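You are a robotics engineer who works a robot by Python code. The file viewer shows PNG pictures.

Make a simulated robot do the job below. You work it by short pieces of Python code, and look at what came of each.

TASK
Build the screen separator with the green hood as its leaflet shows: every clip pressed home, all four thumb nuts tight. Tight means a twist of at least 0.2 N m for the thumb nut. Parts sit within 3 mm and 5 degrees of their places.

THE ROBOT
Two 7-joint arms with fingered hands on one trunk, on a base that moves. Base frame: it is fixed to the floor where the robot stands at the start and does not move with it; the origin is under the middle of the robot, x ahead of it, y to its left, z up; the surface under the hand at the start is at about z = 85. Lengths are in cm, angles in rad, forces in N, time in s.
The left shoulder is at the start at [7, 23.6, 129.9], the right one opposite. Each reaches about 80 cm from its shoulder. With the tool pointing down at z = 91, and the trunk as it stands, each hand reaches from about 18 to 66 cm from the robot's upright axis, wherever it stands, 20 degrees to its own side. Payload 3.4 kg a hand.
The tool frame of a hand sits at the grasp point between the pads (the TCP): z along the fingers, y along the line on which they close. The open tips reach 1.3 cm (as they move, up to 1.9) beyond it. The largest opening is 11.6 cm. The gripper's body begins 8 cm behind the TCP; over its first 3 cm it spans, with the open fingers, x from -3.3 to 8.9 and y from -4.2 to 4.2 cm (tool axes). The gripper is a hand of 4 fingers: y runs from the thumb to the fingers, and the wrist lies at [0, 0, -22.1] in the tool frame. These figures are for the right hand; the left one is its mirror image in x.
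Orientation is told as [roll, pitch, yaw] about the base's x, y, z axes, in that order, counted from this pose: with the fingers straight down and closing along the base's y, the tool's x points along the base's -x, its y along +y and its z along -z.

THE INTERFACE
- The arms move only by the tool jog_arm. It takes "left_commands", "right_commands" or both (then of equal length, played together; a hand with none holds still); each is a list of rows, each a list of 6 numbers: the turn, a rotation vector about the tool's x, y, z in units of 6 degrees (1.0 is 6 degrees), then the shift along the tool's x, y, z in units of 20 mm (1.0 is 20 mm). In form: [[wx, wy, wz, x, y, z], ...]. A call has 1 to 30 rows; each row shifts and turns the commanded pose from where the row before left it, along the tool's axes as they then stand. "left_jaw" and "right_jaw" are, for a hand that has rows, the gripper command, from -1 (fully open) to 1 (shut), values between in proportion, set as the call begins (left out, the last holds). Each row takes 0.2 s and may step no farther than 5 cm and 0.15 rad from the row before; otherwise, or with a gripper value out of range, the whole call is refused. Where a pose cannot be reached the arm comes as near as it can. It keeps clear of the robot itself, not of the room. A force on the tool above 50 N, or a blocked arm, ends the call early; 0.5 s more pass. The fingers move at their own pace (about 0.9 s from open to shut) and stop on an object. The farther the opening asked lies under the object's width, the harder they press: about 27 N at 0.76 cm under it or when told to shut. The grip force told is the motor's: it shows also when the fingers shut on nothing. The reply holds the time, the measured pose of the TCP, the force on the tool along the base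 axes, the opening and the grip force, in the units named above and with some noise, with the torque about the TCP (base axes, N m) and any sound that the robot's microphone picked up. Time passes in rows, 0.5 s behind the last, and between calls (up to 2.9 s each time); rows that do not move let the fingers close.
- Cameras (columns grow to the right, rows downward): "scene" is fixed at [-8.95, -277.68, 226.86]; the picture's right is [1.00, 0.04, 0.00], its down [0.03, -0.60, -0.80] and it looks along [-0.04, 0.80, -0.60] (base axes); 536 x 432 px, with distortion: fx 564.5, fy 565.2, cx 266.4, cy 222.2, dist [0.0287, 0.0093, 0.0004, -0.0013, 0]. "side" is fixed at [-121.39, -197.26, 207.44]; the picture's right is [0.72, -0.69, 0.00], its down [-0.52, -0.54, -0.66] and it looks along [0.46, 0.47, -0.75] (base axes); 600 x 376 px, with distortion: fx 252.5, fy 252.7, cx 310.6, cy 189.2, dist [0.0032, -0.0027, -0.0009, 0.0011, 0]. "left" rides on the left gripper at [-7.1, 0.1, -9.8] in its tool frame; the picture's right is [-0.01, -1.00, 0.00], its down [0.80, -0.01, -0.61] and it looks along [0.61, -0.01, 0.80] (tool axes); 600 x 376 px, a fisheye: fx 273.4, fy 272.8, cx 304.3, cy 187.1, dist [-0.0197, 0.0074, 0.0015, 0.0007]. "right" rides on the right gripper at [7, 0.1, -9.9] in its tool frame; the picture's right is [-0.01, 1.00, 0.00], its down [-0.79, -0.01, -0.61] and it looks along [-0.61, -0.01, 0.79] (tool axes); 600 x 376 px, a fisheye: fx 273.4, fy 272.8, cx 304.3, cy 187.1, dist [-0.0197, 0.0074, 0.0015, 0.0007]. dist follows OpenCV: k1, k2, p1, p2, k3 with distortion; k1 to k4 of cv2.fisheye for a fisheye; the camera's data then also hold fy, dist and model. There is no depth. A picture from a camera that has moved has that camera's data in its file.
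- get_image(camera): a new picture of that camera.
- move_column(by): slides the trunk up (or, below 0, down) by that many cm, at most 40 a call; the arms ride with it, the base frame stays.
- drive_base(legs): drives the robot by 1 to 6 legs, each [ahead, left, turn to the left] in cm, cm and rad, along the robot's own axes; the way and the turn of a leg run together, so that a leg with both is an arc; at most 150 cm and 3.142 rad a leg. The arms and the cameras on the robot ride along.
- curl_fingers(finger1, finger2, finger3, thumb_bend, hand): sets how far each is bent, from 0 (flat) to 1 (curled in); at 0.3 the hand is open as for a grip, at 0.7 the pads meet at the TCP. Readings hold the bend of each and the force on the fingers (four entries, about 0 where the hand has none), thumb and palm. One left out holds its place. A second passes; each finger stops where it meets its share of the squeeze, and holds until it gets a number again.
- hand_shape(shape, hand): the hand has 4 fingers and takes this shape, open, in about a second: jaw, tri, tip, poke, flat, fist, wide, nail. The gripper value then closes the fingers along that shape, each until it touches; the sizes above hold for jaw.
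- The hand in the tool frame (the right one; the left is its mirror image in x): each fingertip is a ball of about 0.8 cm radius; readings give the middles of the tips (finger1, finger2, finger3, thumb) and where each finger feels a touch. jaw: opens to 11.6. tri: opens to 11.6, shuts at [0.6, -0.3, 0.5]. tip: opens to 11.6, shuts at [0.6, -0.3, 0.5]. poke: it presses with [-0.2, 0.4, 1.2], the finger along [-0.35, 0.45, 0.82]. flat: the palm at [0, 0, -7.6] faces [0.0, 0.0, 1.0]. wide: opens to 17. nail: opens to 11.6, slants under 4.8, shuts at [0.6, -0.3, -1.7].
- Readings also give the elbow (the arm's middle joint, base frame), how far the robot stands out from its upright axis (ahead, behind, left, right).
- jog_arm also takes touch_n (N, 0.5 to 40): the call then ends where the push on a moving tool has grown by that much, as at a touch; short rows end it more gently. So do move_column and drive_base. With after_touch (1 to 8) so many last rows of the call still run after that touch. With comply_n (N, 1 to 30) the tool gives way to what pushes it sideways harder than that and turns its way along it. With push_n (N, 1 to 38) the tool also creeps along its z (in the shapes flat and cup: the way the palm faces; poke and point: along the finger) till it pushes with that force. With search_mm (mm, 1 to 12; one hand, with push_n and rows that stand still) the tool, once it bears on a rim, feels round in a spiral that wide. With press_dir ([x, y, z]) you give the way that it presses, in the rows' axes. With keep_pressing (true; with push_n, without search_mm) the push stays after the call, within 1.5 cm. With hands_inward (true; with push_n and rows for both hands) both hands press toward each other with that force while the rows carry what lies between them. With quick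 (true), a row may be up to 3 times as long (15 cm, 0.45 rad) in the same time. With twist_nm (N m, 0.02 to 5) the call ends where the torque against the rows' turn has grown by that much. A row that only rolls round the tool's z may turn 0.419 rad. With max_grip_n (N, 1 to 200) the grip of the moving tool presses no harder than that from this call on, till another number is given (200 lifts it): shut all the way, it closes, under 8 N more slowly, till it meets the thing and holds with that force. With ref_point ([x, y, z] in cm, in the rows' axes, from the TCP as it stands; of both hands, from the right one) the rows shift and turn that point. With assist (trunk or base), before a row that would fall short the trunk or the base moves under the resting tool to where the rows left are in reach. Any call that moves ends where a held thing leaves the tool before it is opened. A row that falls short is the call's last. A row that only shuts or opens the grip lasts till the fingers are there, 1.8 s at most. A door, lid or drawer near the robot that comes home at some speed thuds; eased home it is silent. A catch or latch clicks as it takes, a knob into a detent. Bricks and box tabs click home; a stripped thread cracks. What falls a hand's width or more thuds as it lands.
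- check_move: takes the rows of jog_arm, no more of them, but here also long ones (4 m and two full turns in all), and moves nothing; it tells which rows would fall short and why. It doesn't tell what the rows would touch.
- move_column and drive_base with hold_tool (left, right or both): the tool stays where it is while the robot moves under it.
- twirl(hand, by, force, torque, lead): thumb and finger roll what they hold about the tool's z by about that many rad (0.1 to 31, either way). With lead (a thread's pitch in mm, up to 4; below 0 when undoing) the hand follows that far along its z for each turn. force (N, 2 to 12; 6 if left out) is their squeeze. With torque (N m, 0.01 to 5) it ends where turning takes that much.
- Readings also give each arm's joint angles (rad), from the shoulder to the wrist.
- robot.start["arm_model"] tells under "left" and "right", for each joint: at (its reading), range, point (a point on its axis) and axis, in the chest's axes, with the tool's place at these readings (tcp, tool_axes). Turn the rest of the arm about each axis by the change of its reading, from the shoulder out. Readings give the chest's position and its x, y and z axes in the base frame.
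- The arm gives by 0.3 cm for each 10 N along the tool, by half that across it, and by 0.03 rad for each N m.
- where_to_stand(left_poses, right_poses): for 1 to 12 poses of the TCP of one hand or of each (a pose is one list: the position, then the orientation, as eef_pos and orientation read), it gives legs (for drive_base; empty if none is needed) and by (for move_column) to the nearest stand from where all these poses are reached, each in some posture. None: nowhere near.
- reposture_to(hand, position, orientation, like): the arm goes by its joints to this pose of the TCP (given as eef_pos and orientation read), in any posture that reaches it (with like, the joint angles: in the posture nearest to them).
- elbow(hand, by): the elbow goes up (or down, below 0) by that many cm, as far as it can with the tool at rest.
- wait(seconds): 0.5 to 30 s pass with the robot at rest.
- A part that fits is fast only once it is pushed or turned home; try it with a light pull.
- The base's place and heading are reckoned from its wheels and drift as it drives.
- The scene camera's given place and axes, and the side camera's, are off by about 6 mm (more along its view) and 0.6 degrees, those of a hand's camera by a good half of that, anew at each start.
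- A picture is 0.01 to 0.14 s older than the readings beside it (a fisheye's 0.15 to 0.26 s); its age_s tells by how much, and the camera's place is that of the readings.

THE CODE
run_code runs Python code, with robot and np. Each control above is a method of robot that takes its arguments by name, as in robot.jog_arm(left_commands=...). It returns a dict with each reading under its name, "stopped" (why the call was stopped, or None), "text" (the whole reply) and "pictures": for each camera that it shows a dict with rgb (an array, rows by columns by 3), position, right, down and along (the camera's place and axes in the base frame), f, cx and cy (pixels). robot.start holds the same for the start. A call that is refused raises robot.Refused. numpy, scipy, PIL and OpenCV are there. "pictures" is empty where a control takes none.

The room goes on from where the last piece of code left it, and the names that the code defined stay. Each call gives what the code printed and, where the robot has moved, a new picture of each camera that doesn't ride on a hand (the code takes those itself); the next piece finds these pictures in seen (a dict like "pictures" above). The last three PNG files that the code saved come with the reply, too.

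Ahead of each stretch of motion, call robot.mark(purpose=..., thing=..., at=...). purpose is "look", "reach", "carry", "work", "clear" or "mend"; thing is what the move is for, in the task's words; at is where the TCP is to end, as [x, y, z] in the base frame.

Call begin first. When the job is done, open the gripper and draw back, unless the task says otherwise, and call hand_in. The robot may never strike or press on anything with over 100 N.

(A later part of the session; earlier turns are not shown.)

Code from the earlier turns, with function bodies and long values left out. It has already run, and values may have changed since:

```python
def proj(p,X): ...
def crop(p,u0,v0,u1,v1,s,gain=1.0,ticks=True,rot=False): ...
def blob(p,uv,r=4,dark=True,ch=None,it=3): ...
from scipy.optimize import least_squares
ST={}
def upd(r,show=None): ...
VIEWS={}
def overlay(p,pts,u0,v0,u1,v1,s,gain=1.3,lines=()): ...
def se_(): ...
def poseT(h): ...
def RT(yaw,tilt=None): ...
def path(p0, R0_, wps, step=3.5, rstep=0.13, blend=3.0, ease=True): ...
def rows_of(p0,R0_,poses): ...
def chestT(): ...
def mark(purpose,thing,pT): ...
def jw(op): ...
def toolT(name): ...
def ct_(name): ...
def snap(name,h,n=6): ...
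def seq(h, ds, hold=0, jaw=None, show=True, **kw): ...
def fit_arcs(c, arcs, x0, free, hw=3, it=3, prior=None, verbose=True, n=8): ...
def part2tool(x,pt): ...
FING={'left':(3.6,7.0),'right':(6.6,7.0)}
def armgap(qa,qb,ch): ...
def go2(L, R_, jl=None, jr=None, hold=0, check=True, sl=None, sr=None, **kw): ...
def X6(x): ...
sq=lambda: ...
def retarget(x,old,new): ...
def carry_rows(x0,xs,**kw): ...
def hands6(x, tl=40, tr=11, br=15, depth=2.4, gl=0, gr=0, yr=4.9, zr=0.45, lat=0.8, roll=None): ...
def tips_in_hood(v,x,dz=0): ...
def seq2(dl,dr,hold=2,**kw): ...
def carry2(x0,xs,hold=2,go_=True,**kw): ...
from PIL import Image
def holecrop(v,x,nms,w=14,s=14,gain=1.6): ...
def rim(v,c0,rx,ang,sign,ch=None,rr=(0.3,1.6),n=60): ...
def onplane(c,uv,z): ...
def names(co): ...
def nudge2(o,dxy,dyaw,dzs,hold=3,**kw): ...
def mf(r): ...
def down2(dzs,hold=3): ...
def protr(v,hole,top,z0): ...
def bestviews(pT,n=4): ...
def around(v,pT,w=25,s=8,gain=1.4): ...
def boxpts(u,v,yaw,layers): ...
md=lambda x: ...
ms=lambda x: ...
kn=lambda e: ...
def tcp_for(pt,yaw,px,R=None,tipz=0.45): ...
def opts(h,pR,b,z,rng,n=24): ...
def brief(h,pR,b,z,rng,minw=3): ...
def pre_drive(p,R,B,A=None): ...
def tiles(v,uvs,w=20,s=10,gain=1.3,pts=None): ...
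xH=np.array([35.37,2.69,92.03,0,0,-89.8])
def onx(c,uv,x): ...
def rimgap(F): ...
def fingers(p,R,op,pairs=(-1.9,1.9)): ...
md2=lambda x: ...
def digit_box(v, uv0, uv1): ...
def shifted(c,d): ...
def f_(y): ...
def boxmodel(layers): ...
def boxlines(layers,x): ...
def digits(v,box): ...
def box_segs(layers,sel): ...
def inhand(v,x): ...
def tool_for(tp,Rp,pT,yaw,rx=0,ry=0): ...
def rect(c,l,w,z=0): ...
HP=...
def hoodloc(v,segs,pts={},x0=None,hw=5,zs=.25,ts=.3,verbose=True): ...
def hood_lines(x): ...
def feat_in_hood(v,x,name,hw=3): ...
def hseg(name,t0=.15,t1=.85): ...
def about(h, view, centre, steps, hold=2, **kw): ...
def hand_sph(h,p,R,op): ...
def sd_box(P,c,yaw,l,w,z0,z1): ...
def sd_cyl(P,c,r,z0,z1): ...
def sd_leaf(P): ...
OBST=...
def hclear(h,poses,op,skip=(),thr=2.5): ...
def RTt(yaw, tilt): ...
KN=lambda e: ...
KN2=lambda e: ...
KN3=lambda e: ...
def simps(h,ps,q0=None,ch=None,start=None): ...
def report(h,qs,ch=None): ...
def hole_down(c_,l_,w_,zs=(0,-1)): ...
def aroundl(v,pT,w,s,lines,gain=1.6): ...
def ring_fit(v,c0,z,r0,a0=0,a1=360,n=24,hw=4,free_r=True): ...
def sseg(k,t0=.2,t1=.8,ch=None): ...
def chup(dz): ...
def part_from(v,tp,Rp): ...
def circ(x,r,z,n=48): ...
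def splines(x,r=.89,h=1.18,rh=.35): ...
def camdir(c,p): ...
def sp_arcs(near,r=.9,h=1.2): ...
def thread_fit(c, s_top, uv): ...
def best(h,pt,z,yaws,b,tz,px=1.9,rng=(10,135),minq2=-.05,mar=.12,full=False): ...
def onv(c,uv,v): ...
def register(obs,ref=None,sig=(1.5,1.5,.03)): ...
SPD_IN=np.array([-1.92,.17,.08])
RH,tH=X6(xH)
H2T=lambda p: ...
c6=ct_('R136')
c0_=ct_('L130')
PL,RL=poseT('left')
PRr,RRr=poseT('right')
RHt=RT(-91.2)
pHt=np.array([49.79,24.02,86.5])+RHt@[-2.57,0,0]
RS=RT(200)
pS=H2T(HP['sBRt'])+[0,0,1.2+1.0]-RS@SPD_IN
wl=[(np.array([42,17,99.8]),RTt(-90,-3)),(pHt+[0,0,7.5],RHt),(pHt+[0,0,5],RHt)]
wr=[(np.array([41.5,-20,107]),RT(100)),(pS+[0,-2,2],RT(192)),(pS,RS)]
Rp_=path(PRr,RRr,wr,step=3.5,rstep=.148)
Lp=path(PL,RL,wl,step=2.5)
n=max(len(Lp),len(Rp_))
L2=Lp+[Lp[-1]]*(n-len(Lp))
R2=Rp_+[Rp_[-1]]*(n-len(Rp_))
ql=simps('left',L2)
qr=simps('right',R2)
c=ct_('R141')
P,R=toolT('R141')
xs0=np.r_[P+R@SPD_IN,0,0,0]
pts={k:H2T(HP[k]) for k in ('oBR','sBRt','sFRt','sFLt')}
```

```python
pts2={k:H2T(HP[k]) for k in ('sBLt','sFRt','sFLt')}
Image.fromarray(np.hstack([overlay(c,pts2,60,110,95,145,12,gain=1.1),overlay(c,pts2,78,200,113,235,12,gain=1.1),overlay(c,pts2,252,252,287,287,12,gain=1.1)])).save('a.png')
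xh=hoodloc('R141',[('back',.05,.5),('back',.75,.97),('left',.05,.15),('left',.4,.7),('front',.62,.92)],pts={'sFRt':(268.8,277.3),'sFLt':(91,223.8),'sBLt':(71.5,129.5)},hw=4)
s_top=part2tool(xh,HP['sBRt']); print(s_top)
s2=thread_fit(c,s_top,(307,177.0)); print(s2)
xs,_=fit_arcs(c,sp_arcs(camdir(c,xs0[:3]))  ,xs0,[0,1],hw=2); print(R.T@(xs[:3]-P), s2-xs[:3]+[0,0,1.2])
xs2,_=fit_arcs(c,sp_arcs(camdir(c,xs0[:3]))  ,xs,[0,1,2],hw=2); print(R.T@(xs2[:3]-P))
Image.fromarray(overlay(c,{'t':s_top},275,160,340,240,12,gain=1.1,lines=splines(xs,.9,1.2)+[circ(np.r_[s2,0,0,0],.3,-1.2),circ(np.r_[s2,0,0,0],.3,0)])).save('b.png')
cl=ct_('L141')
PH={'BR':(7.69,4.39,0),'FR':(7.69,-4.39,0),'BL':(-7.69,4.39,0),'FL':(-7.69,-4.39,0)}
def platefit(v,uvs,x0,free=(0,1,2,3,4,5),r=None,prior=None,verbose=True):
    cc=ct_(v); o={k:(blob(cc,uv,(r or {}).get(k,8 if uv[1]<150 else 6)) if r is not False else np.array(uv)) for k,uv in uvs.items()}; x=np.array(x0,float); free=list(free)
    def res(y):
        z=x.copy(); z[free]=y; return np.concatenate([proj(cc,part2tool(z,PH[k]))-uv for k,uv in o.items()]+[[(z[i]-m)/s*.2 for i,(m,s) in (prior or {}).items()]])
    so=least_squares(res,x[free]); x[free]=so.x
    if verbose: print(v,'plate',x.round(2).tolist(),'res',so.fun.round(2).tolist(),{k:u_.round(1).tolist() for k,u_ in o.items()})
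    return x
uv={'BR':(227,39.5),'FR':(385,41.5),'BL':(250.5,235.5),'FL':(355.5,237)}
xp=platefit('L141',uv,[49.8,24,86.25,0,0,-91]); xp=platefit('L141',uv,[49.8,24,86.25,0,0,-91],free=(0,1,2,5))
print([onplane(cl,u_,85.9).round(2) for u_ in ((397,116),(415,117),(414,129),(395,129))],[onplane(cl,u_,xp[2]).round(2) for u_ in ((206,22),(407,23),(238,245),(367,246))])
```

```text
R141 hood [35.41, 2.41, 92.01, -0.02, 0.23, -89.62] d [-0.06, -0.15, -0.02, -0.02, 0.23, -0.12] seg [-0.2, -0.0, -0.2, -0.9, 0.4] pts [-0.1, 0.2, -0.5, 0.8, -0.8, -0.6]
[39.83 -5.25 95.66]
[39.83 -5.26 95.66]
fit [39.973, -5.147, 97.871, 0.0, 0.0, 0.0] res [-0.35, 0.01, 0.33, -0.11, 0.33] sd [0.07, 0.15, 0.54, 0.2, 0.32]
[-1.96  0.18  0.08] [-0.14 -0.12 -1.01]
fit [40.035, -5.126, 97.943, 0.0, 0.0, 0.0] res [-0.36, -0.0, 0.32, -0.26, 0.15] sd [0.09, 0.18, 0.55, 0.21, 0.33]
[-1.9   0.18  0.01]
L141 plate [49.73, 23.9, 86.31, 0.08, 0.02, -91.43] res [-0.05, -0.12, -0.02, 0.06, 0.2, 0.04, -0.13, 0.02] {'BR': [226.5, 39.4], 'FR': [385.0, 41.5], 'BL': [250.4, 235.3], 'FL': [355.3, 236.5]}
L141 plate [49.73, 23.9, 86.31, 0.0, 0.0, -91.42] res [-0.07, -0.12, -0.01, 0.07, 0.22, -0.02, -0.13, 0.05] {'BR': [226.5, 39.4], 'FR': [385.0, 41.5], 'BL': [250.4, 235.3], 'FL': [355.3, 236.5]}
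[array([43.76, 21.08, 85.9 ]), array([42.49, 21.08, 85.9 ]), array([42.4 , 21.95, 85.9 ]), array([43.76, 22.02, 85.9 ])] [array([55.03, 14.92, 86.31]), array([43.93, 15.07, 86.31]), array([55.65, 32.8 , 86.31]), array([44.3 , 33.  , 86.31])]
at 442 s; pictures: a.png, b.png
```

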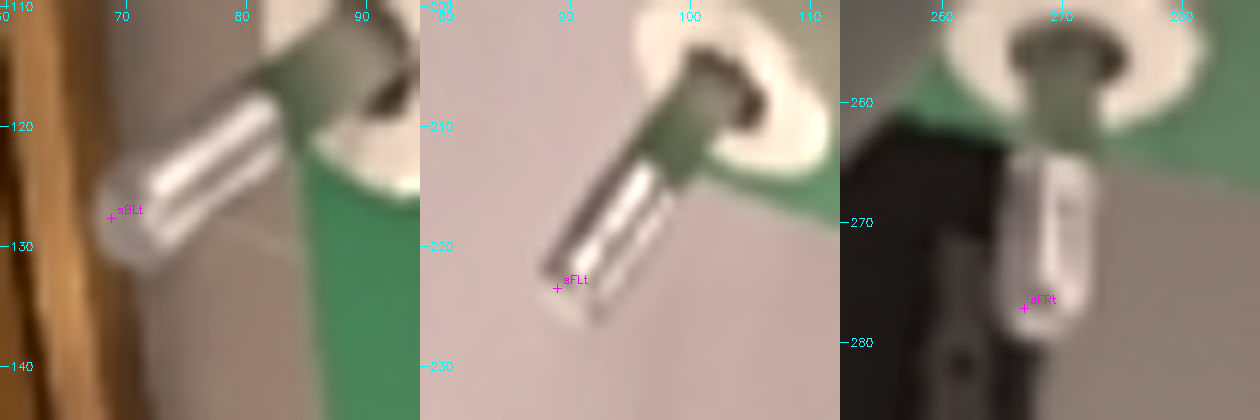

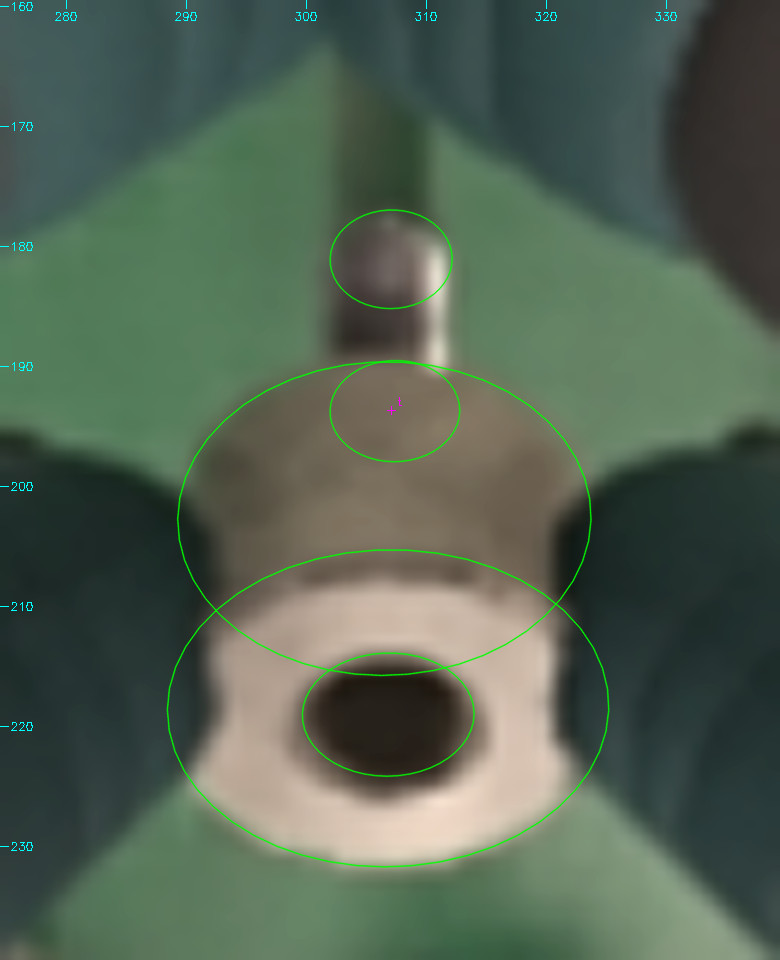

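```python
PL,RL=toolT('L141')
RHt=RT(-91.42); pHt=np.array([49.73,23.9,86.55])+RHt@[-2.4,0,0]; print(pHt)
ds=[(-0.10,-0.08,-.25),(-.04,-.04,-.3),(0,0,-.2),(0,0,-.15),(0,0,-.15),(0,0,-.2),(0,0,-.3)]+[(0,0,-.45)]*6+[(0,0,-.2),(0,0,-.15),(0,0,-.15),(0,0,-.15),(0,0,-.1)]
Rp_=[(P+np.sum(ds[:i+1],0),R) for i in range(len(ds))]
fr=np.minimum(1,np.arange(1,len(ds)+1)/8)
Lp=[(PL+(pHt+[0,0,1.5]-PL)*f,RHt) for f in fr]
r=go2(Lp,Rp_,hold=1,sl=(PL,RL),sr=(P,R),touch_n=3); print(r['stopped'])
snap('R142','right'); snap('L142','left'); c=ct_('R142'); P,R=toolT('R142'); print(P)
Image.fromarray(crop(c,240,150,370,290,6,1.1)).save('a.png')
Image.fromarray(ct_('L142')['rgb']).resize((1200,752)).save('b.png')
```

```text
[49.67 21.5  86.55]
left t 443.1 T [49.74 21.48 90.03] rpyT [ -0.06   0.23 -91.54] F [-0.64 -0.58  0.  ] M [-0.03 -0.02  0.  ] open 12.25 gf 0.1 ff [0.0, 0.1, 0.1, 0.0, 0.0, 0.1]
    q [ 0.18  0.4  -0.27  1.54  0.42 -1.61  0.21] sw 150 elbT [ 19.57  27.32 113.93] {'leaf': (6.9, 'knuckle'), 'wallL': (8.9, 'elbow'), 'wallB': (32.3, 'tip'), 'stud': (8.4, 'knuckle')} chestT [  5.56  -5.79 138.6 ] hd -0.2
right t 443.1 T [41.64 -4.38 97.21] rpyT [   0.06    0.17 -160.01] F [0.3  0.84 1.7 ] M [-0.01  0.03  0.01] open 0.96 gf 11.9 ff [0.1, 10.7, 11.0, 0.1, 0.0, 0.0]
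    q [ 1.2   0.24 -1.79  1.68 -1.98  1.32 -0.39] sw 96 elbT [ 37.28 -33.5  127.91] {'leaf': (12.9, 'cam'), 'wallL': (40.7, 'knuckle'), 'wallB': (37.7, 'cam'), 'stud': (1.6, 'tip')} chestT [  5.56  -5.79 138.6 ] hd -0.2
    STOPPED: stopped in row 5 (right hand): the force on the tool changed by as much as was asked; the commanded pose now lies on the row's line, as far along as the tool got
     ['right_touch: [-, [-1.92, 1.09, 0.39], [-1.89, -0.72, 0.38], -]', "left joints allow a turn about the tool's z of: [3.665, -2.618]", "right joints allow a turn about the tool's z of: [4.014, -2.618]", 'stops so far: 1', "stopped in row 5 (right hand): the force on the tool changed by as much as was asked; the commanded pose now lies on the row's line, as far along as the tool got"]
stopped in row 5 (right hand): the force on the tool changed by as much as was asked; the commanded pose now lies on the row's line, as far along as the tool got
[41.61 -4.36 97.24]
at 443 s; pictures: scene, side, a.png, b.png
```

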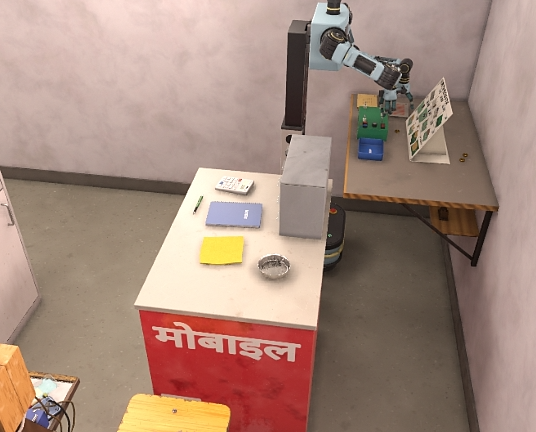

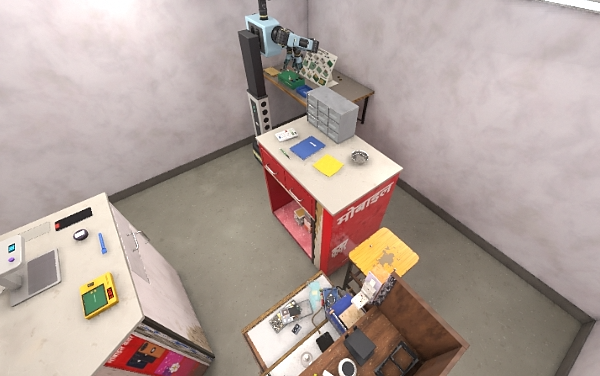

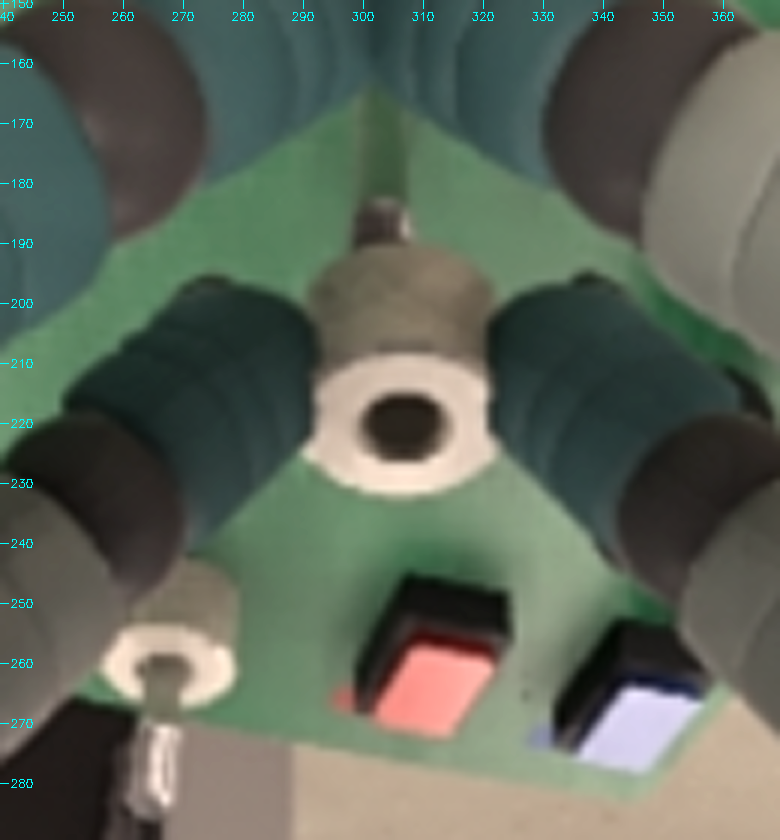

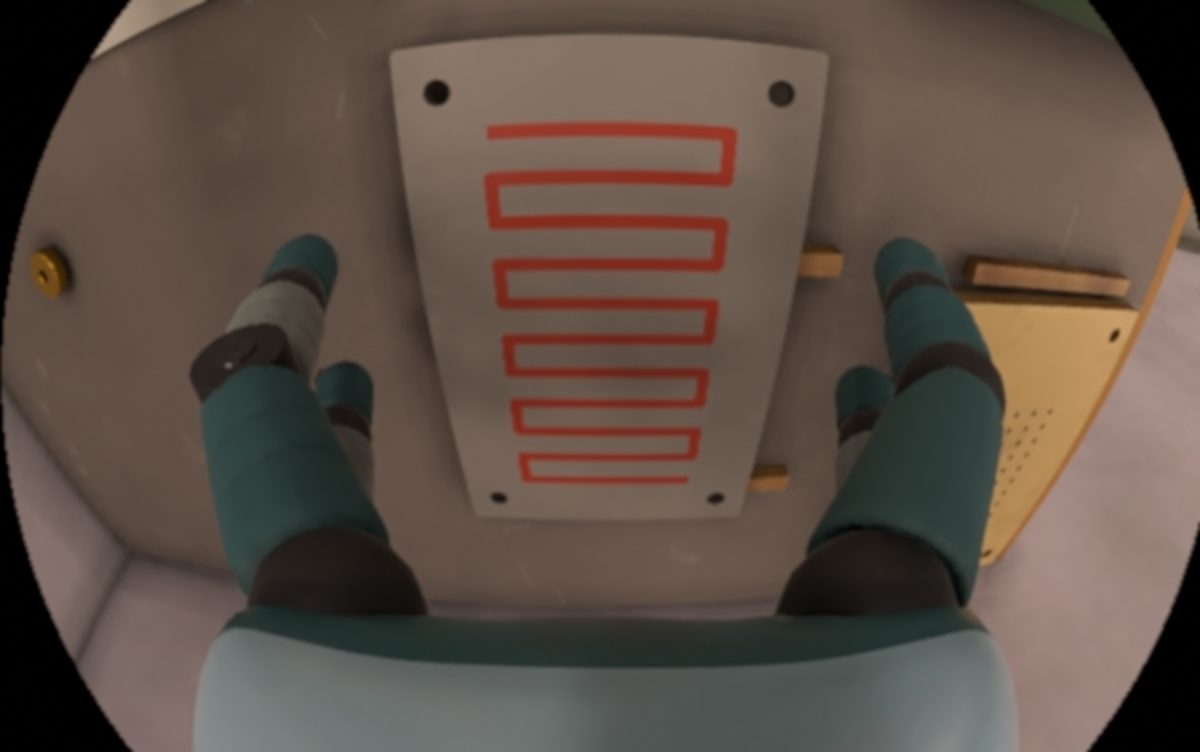

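```python
xs0=np.r_[P+R@[-1.93,.18,.05],0,0,0]
xs,_=fit_arcs(c,sp_arcs(camdir(c,xs0[:3]))  ,xs0,[0,1],hw=2); print(R.T@(xs[:3]-P))
s2=thread_fit(c,xs[:3]-[0,0,1.22],(303.3,182.3)); d=s2-xs[:3]+[0,0,1.2]; print(s2,d,R.T@d)
Image.fromarray(overlay(c,{},280,170,335,235,15,gain=1.1,lines=splines(xs,.9,1.2)+[circ(np.r_[s2,0,0,0],.3,-1.2),circ(np.r_[s2,0,0,0],.3,0)])).save('b.png')
```

```text
fit [39.815, -5.199, 97.188, 0.0, 0.0, 0.0] res [-0.44, -0.15, -0.14, -0.25, 0.22] sd [0.12, 0.17, 0.12, 0.12, 0.29]
[-1.97  0.17  0.05]
[39.95 -4.99 95.97] [ 0.14  0.21 -0.02] [ 0.2  -0.15  0.02]
at 443 s; pictures: b.png
```

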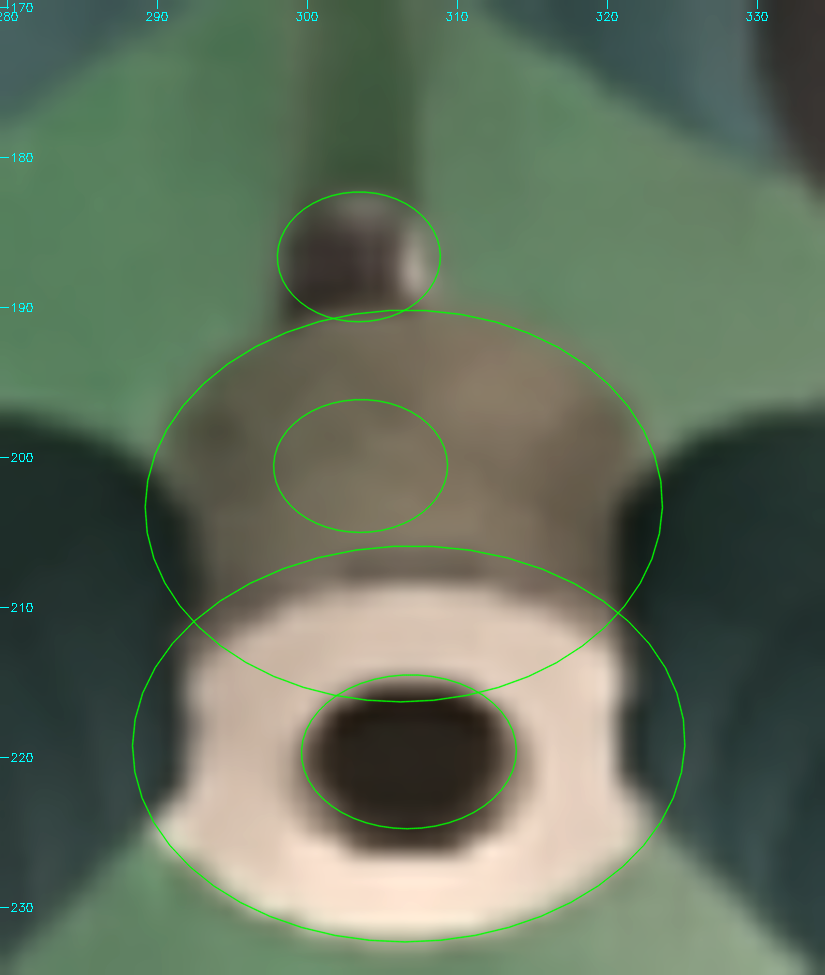

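```python
PL,RL=toolT('L142')
xp=platefit('L142',{'BR':(218,46),'FR':(390.5,47),'BL':(249.5,249),'FL':(357.5,249)},xp,free=(0,1,2,5))
RHt=RT(xp[5]); pHt=np.r_[xp[:2],86.55]+RHt@[-2.4,0,0]
ds=[(0.03,0.05,.12),(.08,.13,0),(0,0,-.1),(0,0,-.15),(0,0,-.2),(0,0,-.3)]+[(0,0,-.45)]*6+[(0,0,-.25),(0,0,-.15),(0,0,-.15),(0,0,-.15),(0,0,-.1)]
Rp_=[(P+np.sum(ds[:i+1],0),R) for i in range(len(ds))]
fr=np.minimum(1,np.arange(1,len(ds)+1)/8)
Lp=[(PL+(pHt+[0,0,.5]-PL)*f,RHt) for f in fr]
r=go2(Lp,Rp_,hold=1,sl=(PL,RL),sr=(P,R),touch_n=3); print(r['stopped'])
snap('R143','right'); snap('L143','left'); c=ct_('R143'); P,R=toolT('R143'); print(P)
Image.fromarray(crop(c,240,150,370,290,6,1.1)).save('a.png')
Image.fromarray(ct_('L143')['rgb']).resize((1200,752)).save('b.png')
```

```text
L142 plate [49.76, 24.01, 86.33, 0.0, 0.0, -91.39] res [-0.02, -0.16, -0.09, 0.09, 0.17, 0.02, -0.06, 0.08] {'BR': [218.0, 45.9], 'FR': [390.4, 46.4], 'BL': [249.0, 248.5], 'FL': [357.5, 248.8]}
left t 446.9 T [49.65 21.48 87.02] rpyT [ -0.06   0.23 -91.54] F [ 0.02 -0.2   0.7 ] M [ 0.01 -0.05 -0.01] open 12.25 gf 0.0 ff [0.0, 0.1, 0.1, 0.0, 0.1, 0.1]
    q [ 0.18  0.38 -0.29  1.43  0.41 -1.51  0.19] sw 150 elbT [ 19.64  26.63 113.92] {'leaf': (6.7, 'knuckle'), 'wallL': (9.4, 'elbow'), 'wallB': (32.4, 'tip'), 'stud': (7.2, 'cam')} chestT [  5.55  -5.79 138.6 ] hd -0.2
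right t 446.9 T [41.77 -4.24 93.46] rpyT [   0.29    0.   -160.12] F [-0.94  1.1   2.6 ] M [0.   0.06 0.  ] open 0.96 gf 12.0 ff [0.1, 11.0, 11.3, 0.0, 0.0, 0.1]
    q [ 1.14  0.2  -1.83  1.57 -2.02  1.25 -0.42] sw 96 elbT [ 36.64 -32.58 126.61] {'leaf': (10.9, 'cam'), 'wallL': (40.5, 'knuckle'), 'wallB': (37.6, 'cam'), 'stud': (1.0, 'tip')} chestT [  5.55  -5.79 138.6 ] hd -0.2
    STOPPED: stopped in row 17 (right hand): the force on the tool changed by as much as was asked; the commanded pose now lies on the row's line, as far along as the tool got
     ['right_touch: [-, [-1.91, 1.0, 0.34], [-1.79, -0.67, 0.4], -]', "left joints allow a turn about the tool's z of: [3.491, -2.793]", "right joints allow a turn about the tool's z of: [4.014, -2.618]", 'stops so far: 1', "stopped in row 17 (right hand): the force on the tool changed by as much as was asked; the commanded pose now lies on the row's line, as far along as the tool got"]
stopped in row 17 (right hand): the force on the tool changed by as much as was asked; the commanded pose now lies on the row's line, as far along as the tool got
[41.72 -4.21 93.48]
at 447 s; pictures: scene, side, a.png, b.png
```

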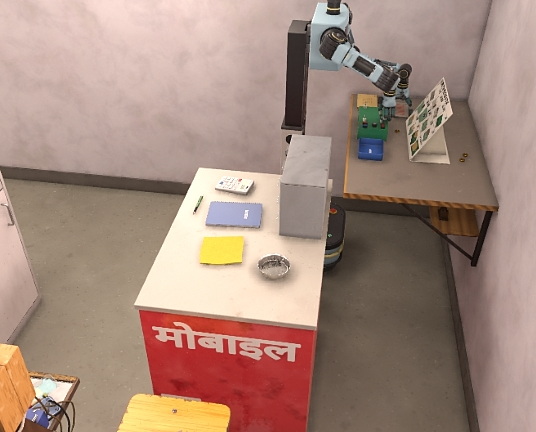

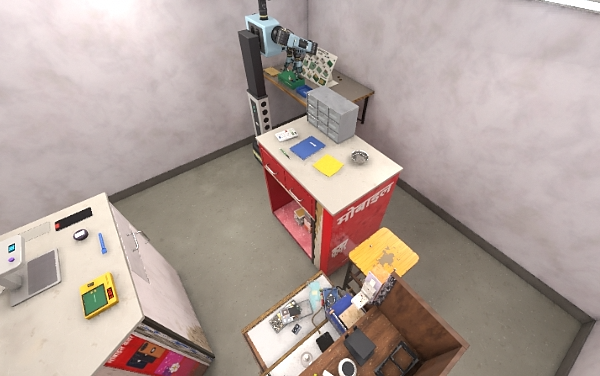

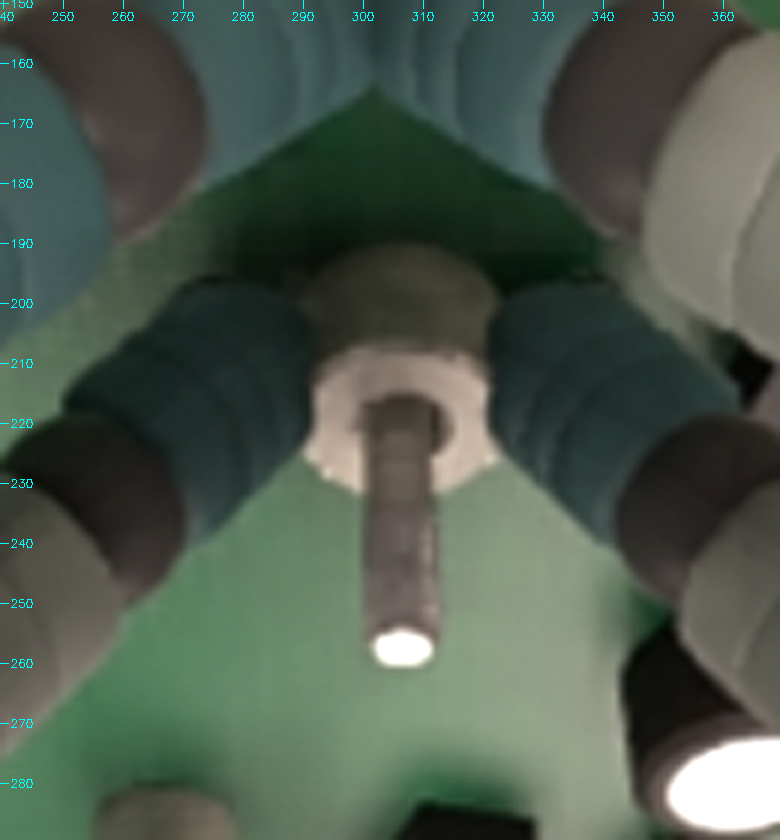

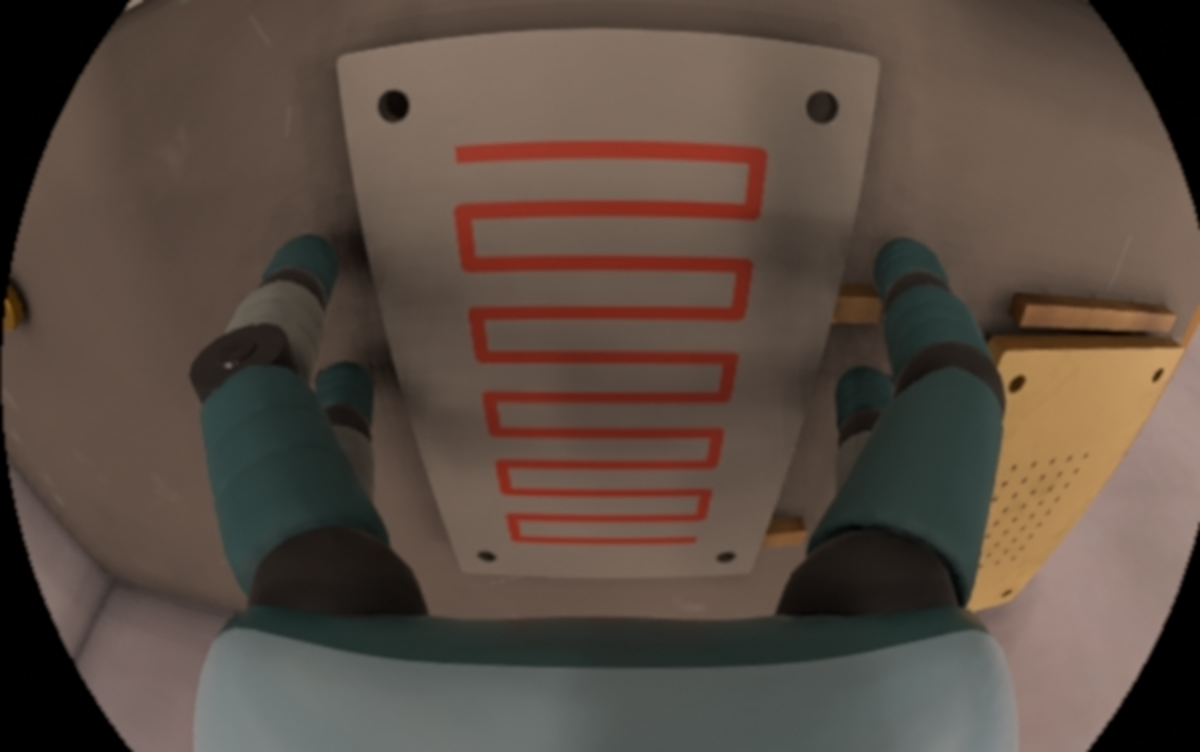

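```python
OBST['spBR']=('c',H2T(HP['oBR'])[:2],.9,92,93.25)
PL,RL=toolT('L143')
xp=platefit('L143',{'BR':(197,52.5),'FR':(411,53.5),'BL':(243,278),'FL':(363,278)},xp,free=(0,1,2,5),r={'BR':11,'FR':11})
print('in hand',inhand('L143',xp)[0], VIEWS['L143']['tips'])
wr=[(P+[0,0,4.6],R),(np.array([43,-14,100]),RT(165)),(np.array([42,-24,100]),RT(125))]
Rp_=[(P,R)]*2+path(P,R,wr,step=3.2,blend=1.8); n=len(Rp_); print(n, hclear('right',Rp_[2:],2.5,skip=('spBR',)))
pHt=np.r_[xp[:2],xp[2]-.17+.5]+RL@[-2.45,0,0]; print(pHt-PL)
fr=np.minimum(1,np.arange(1,n+1)/3)
Lp=[(PL+(pHt-PL)*f,RL) for f in fr]
mark('reach','heater plate',pHt)
r=go2(Lp,Rp_,jr=jw(2.45),hold=0,sl=(PL,RL),sr=(P,R))
snap('R144','right'); snap('L144','left')
xp=platefit('L144',{'BR':(194,54),'FR':(412,55),'BL':(242,281),'FL':(362,281)},xp,free=(0,1,2,5),r={'BR':11,'FR':11})
print('in hand',inhand('L144',xp)[0], VIEWS['L144']['tips'])
Image.fromarray(ct_('R144')['rgb']).resize((1200,752)).save('a.png')
Image.fromarray(ct_('L144')['rgb']).resize((1200,752)).save('b.png')
```

```text
L143 plate [49.73, 23.91, 86.23, 0.0, 0.0, -91.37] res [-0.08, -0.02, 0.03, 0.05, 0.09, -0.1, -0.03, 0.03] {'BR': [196.7, 52.4], 'FR': [410.8, 53.2], 'BL': [243.1, 277.7], 'FL': [362.6, 278.1]}
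in hand [ 2.41 -0.05  0.81] [[-1.88  7.02  0.17]
 [ 1.87  7.05  0.31]
 [ 1.9  -6.98  0.34]
 [-1.93 -6.98  0.29]]
15 {'hood': 1.74, 'disp': 1.53, 'sBR': 0.76}
[-0.05 -0.04 -0.48]
left t 451.1 T [49.57 21.51 86.63] rpyT [ -0.11   0.23 -91.54] F [0.19 0.12 0.  ] M [-0.01  0.02 -0.01] open 12.25 gf 0.1 ff [0.1, 0.0, 0.0, 0.0, 0.0, 0.0]
    q [ 0.18  0.37 -0.29  1.42  0.4  -1.5   0.19] sw 150 elbT [ 19.64  26.63 113.92] {'leaf': (6.5, 'knuckle'), 'wallL': (9.7, 'elbow'), 'wallB': (32.5, 'tip'), 'stud': (6.9, 'cam')} chestT [  5.49  -5.96 138.52] hd -0.2
right t 451.1 T [ 42.05 -24.03  99.99] rpyT [ -0.06  -0.11 125.04] F [-0.49 -0.97 -0.1 ] M [-0.01  0.01  0.  ] open 2.44 gf 0.2 ff [0.1, 0.0, 0.0, 0.1, 0.1, 0.0]
    q [ 1.14  0.95 -1.65  2.08 -2.01  1.33  0.58] sw 92 elbT [ 28.38 -50.27 130.64] {'leaf': (14.2, 'knuckle'), 'wallL': (61.4, 'knuckle'), 'wallB': (40.4, 'cam'), 'stud': (15.9, 'tip')} chestT [  5.49  -5.96 138.52] hd -0.2
     ["left joints allow a turn about the tool's z of: [3.491, -2.793]", "right joints allow a turn about the tool's z of: [2.443, -3.665]", 'stops so far: 1']
L144 plate [49.68, 24.01, 86.24, 0.0, 0.0, -91.4] res [-0.07, -0.12, -0.01, 0.08, 0.23, -0.01, -0.12, 0.03] {'BR': [191.0, 57.2], 'FR': [412.5, 57.4], 'BL': [241.2, 283.4], 'FL': [362.1, 283.9]}
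in hand [2.51 0.04 0.35] [[-1.88  7.02  0.17]
 [ 1.87  7.05  0.31]
 [ 1.9  -6.98  0.34]
 [-1.93 -6.98  0.29]]
at 451 s; pictures: scene, side, a.png, b.png
```

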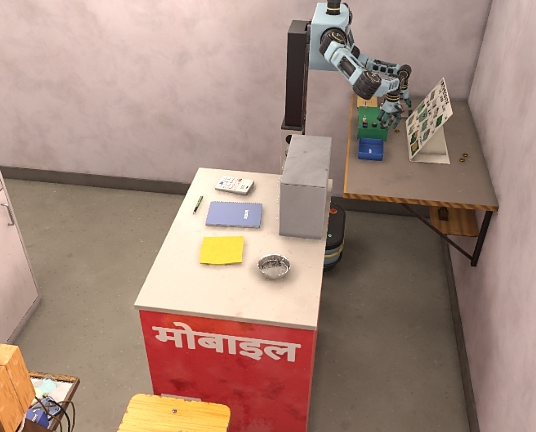

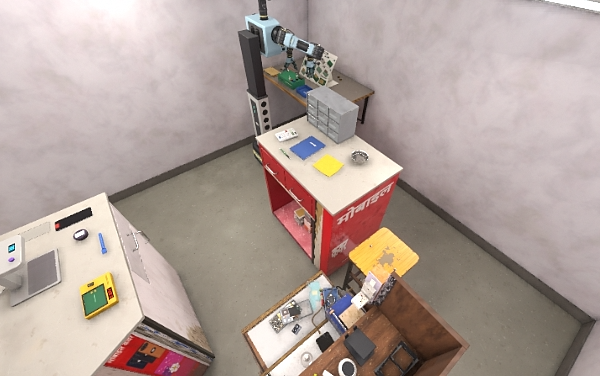

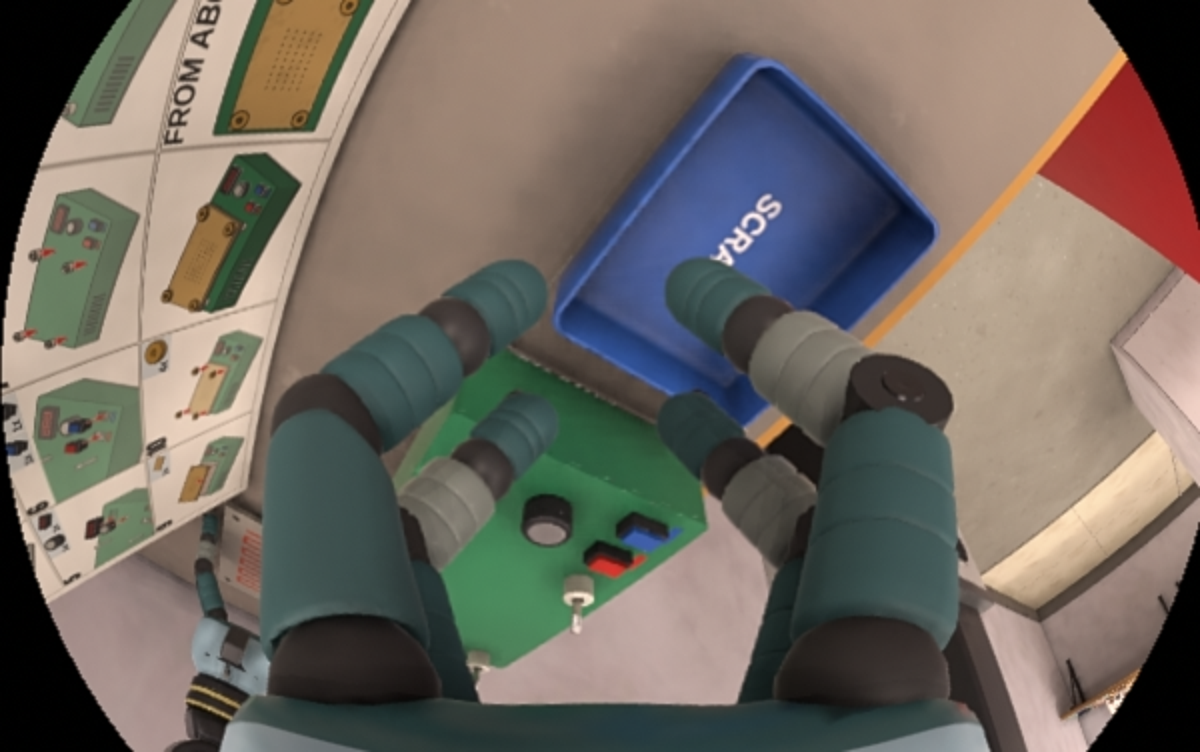

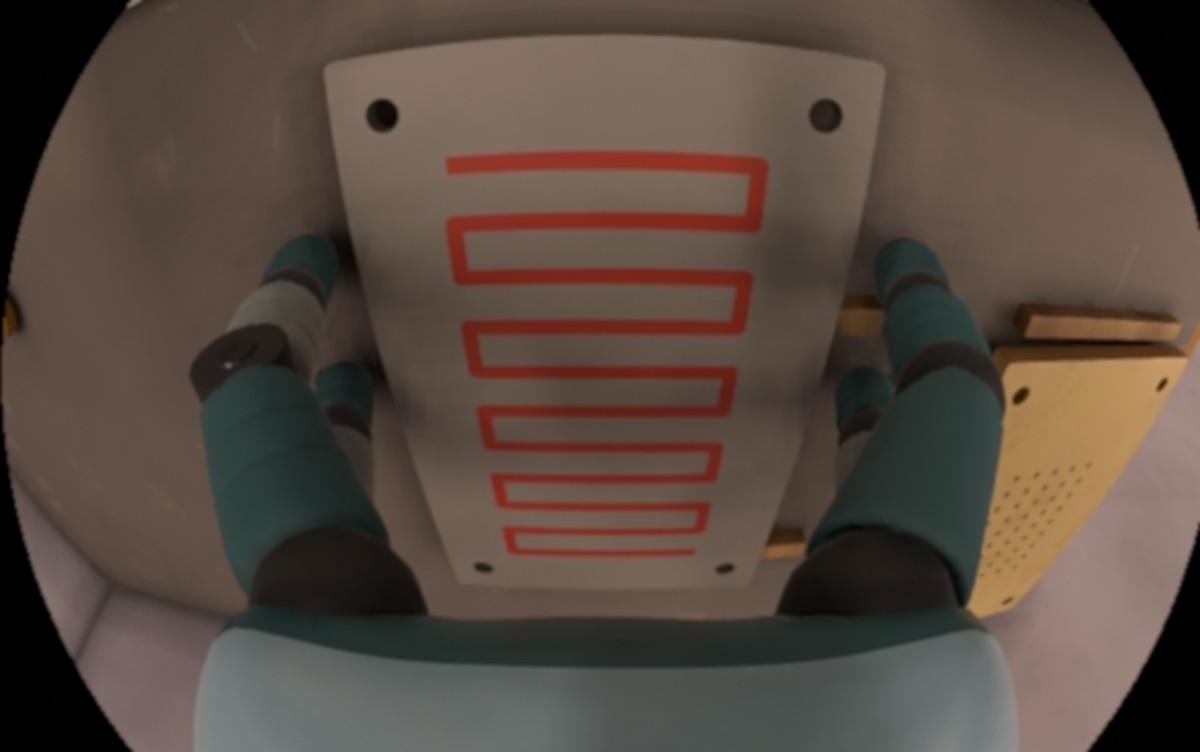

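```python
r=upd(robot.jog_arm(left_commands=[[0,0,0,0,0,.02]]+[[0]*6]*3,left_jaw=1-2*9.9/17,max_grip_n=27),'left'); print(ST['left_fingertips'])
snap('L145','left')
xp=platefit('L145',{'BR':(191,57),'FR':(412,57),'BL':(241,283),'FL':(362,284)},xp,r={'BR':11,'FR':11})
print('in hand',inhand('L145',xp)[0])
Image.fromarray(ct_('L145')['rgb']).resize((1200,752)).save('b.png')
```

```text
left t 452.6 T [49.77 21.53 86.75] rpyT [ -0.11   0.34 -91.54] F [-0.7  -0.08  2.4 ] M [-0.01 -0.   -0.02] open 10.56 gf 23.9 ff [23.6, 23.1, 22.2, 0.0, 25.7, 0.0]
    q [ 0.18  0.37 -0.29  1.42  0.4  -1.5   0.19] sw 150 elbT [ 19.64  26.63 113.92] {'leaf': (6.3, 'knuckle'), 'wallL': (9.8, 'elbow'), 'wallB': (32.4, 'tip'), 'stud': (7.0, 'cam')} chestT [  5.59  -6.09 138.58] hd -0.2
     ['left_mean force: [-0.93, 0.53, 2.36]', 'left_touch: [[-1.96, 5.71, 0.42], [1.85, 5.75, 0.42], [1.89, -5.54, 0.5], [-1.95, -5.46, 0.4]]', 'right_mean force: [0.02, -0.06, 0.21]', "left joints allow a turn about the tool's z of: [3.491, -2.793]", 'stops so far: 1']
[[-1.9, 6.22, 0.36], [1.86, 6.16, 0.51], [1.97, -5.92, 0.53], [-1.93, -5.97, 0.57]]
L145 plate [49.82, 23.96, 86.29, -0.0, 0.07, -91.24] res [-0.06, -0.14, -0.03, 0.09, 0.25, 0.05, -0.15, 0.01] {'BR': [190.6, 57.1], 'FR': [410.6, 56.4], 'BL': [241.1, 282.1], 'FL': [361.8, 282.6]}
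in hand [2.5  0.07 0.45]
at 453 s; pictures: scene, side, b.png
```

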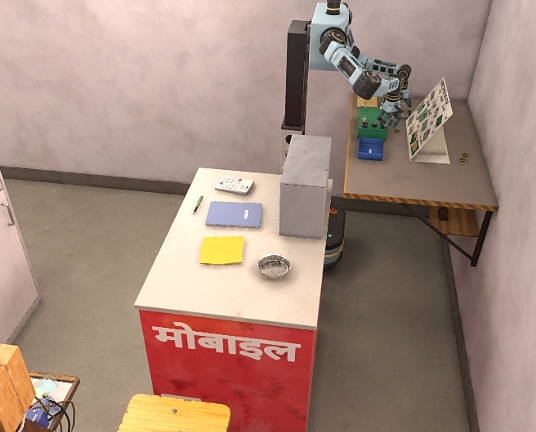

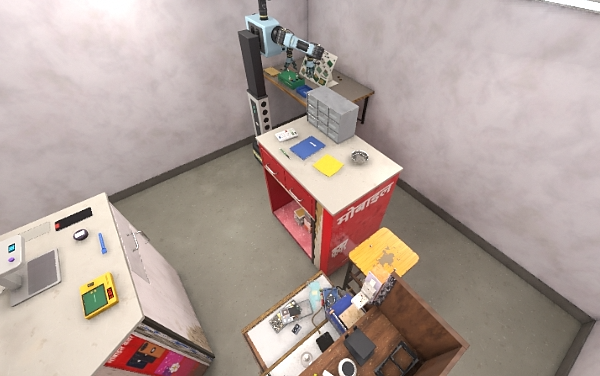

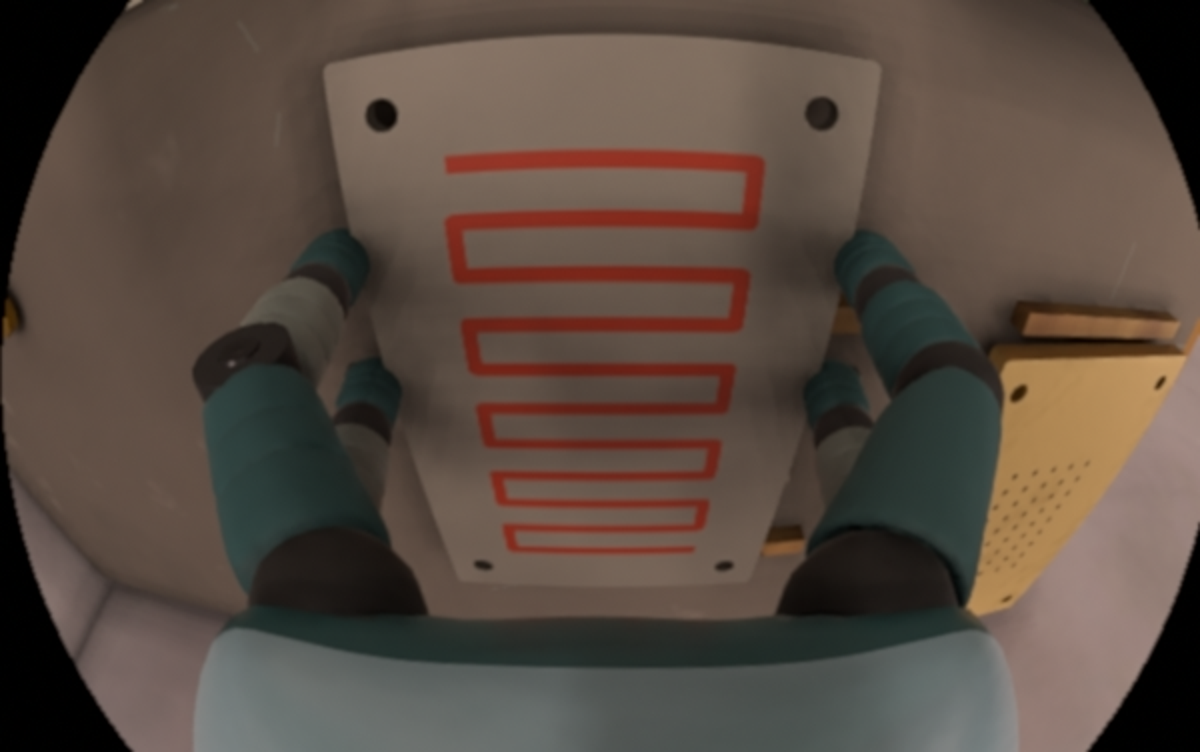

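```python
pP=H2T([0,0,0]); mark('carry','heater plate',pP+[0,-2.5,1.95])
r=seq('left',[(0,0,.3),(0,0,.6),(0,0,.9),(0,0,1.0)],hold=2); print(ST['left_fingertips'])
snap('L146','left')
xp=platefit('L146',{'BR':(191,57),'FR':(411,56),'BL':(241,282),'FL':(362,283)},xp+[0,0,2.8,0,0,0],r={'BR':11,'FR':11})
print('in hand',inhand('L146',xp)[0])
Image.fromarray(ct_('L146')['rgb']).resize((1200,752)).save('b.png')
```

```text
left t 453.9 T [49.7  21.48 89.42] rpyT [ -0.06   0.17 -91.59] F [-0.37 -0.25 -1.7 ] M [-0.07  0.   -0.03] open 10.55 gf 23.3 ff [23.4, 22.4, 20.6, 0.0, 25.4, 0.0]
    q [ 0.17  0.39 -0.28  1.52  0.42 -1.58  0.21] sw 150 elbT [ 19.48  27.49 113.85] {'leaf': (6.8, 'knuckle'), 'wallL': (9.0, 'elbow'), 'wallB': (32.5, 'tip'), 'stud': (8.0, 'cam')} chestT [  5.56  -5.82 138.49] hd -0.2
     ['left_mean force: [-0.44, -0.54, -1.24]', 'left_touch: [[-1.97, 5.77, 0.4], [1.9, 5.73, 0.5], [1.89, -5.48, 0.52], [-1.88, -5.52, 0.4]]', 'right_mean force: [0.16, 0.03, -0.58]', "left joints allow a turn about the tool's z of: [3.665, -2.618]", 'stops so far: 1']
[[-1.9, 6.22, 0.36], [1.86, 6.16, 0.51], [1.97, -5.92, 0.53], [-1.93, -5.97, 0.57]]
L146 plate [49.82, 23.93, 88.92, 0.04, -1.33, -91.21] res [-0.04, -0.08, -0.02, 0.04, 0.17, 0.04, -0.11, 0.01] {'BR': [188.7, 57.9], 'FR': [411.4, 56.8], 'BL': [241.5, 280.3], 'FL': [361.5, 280.6]}
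in hand [2.5  0.08 0.46]
at 454 s; pictures: scene, side, b.png
```

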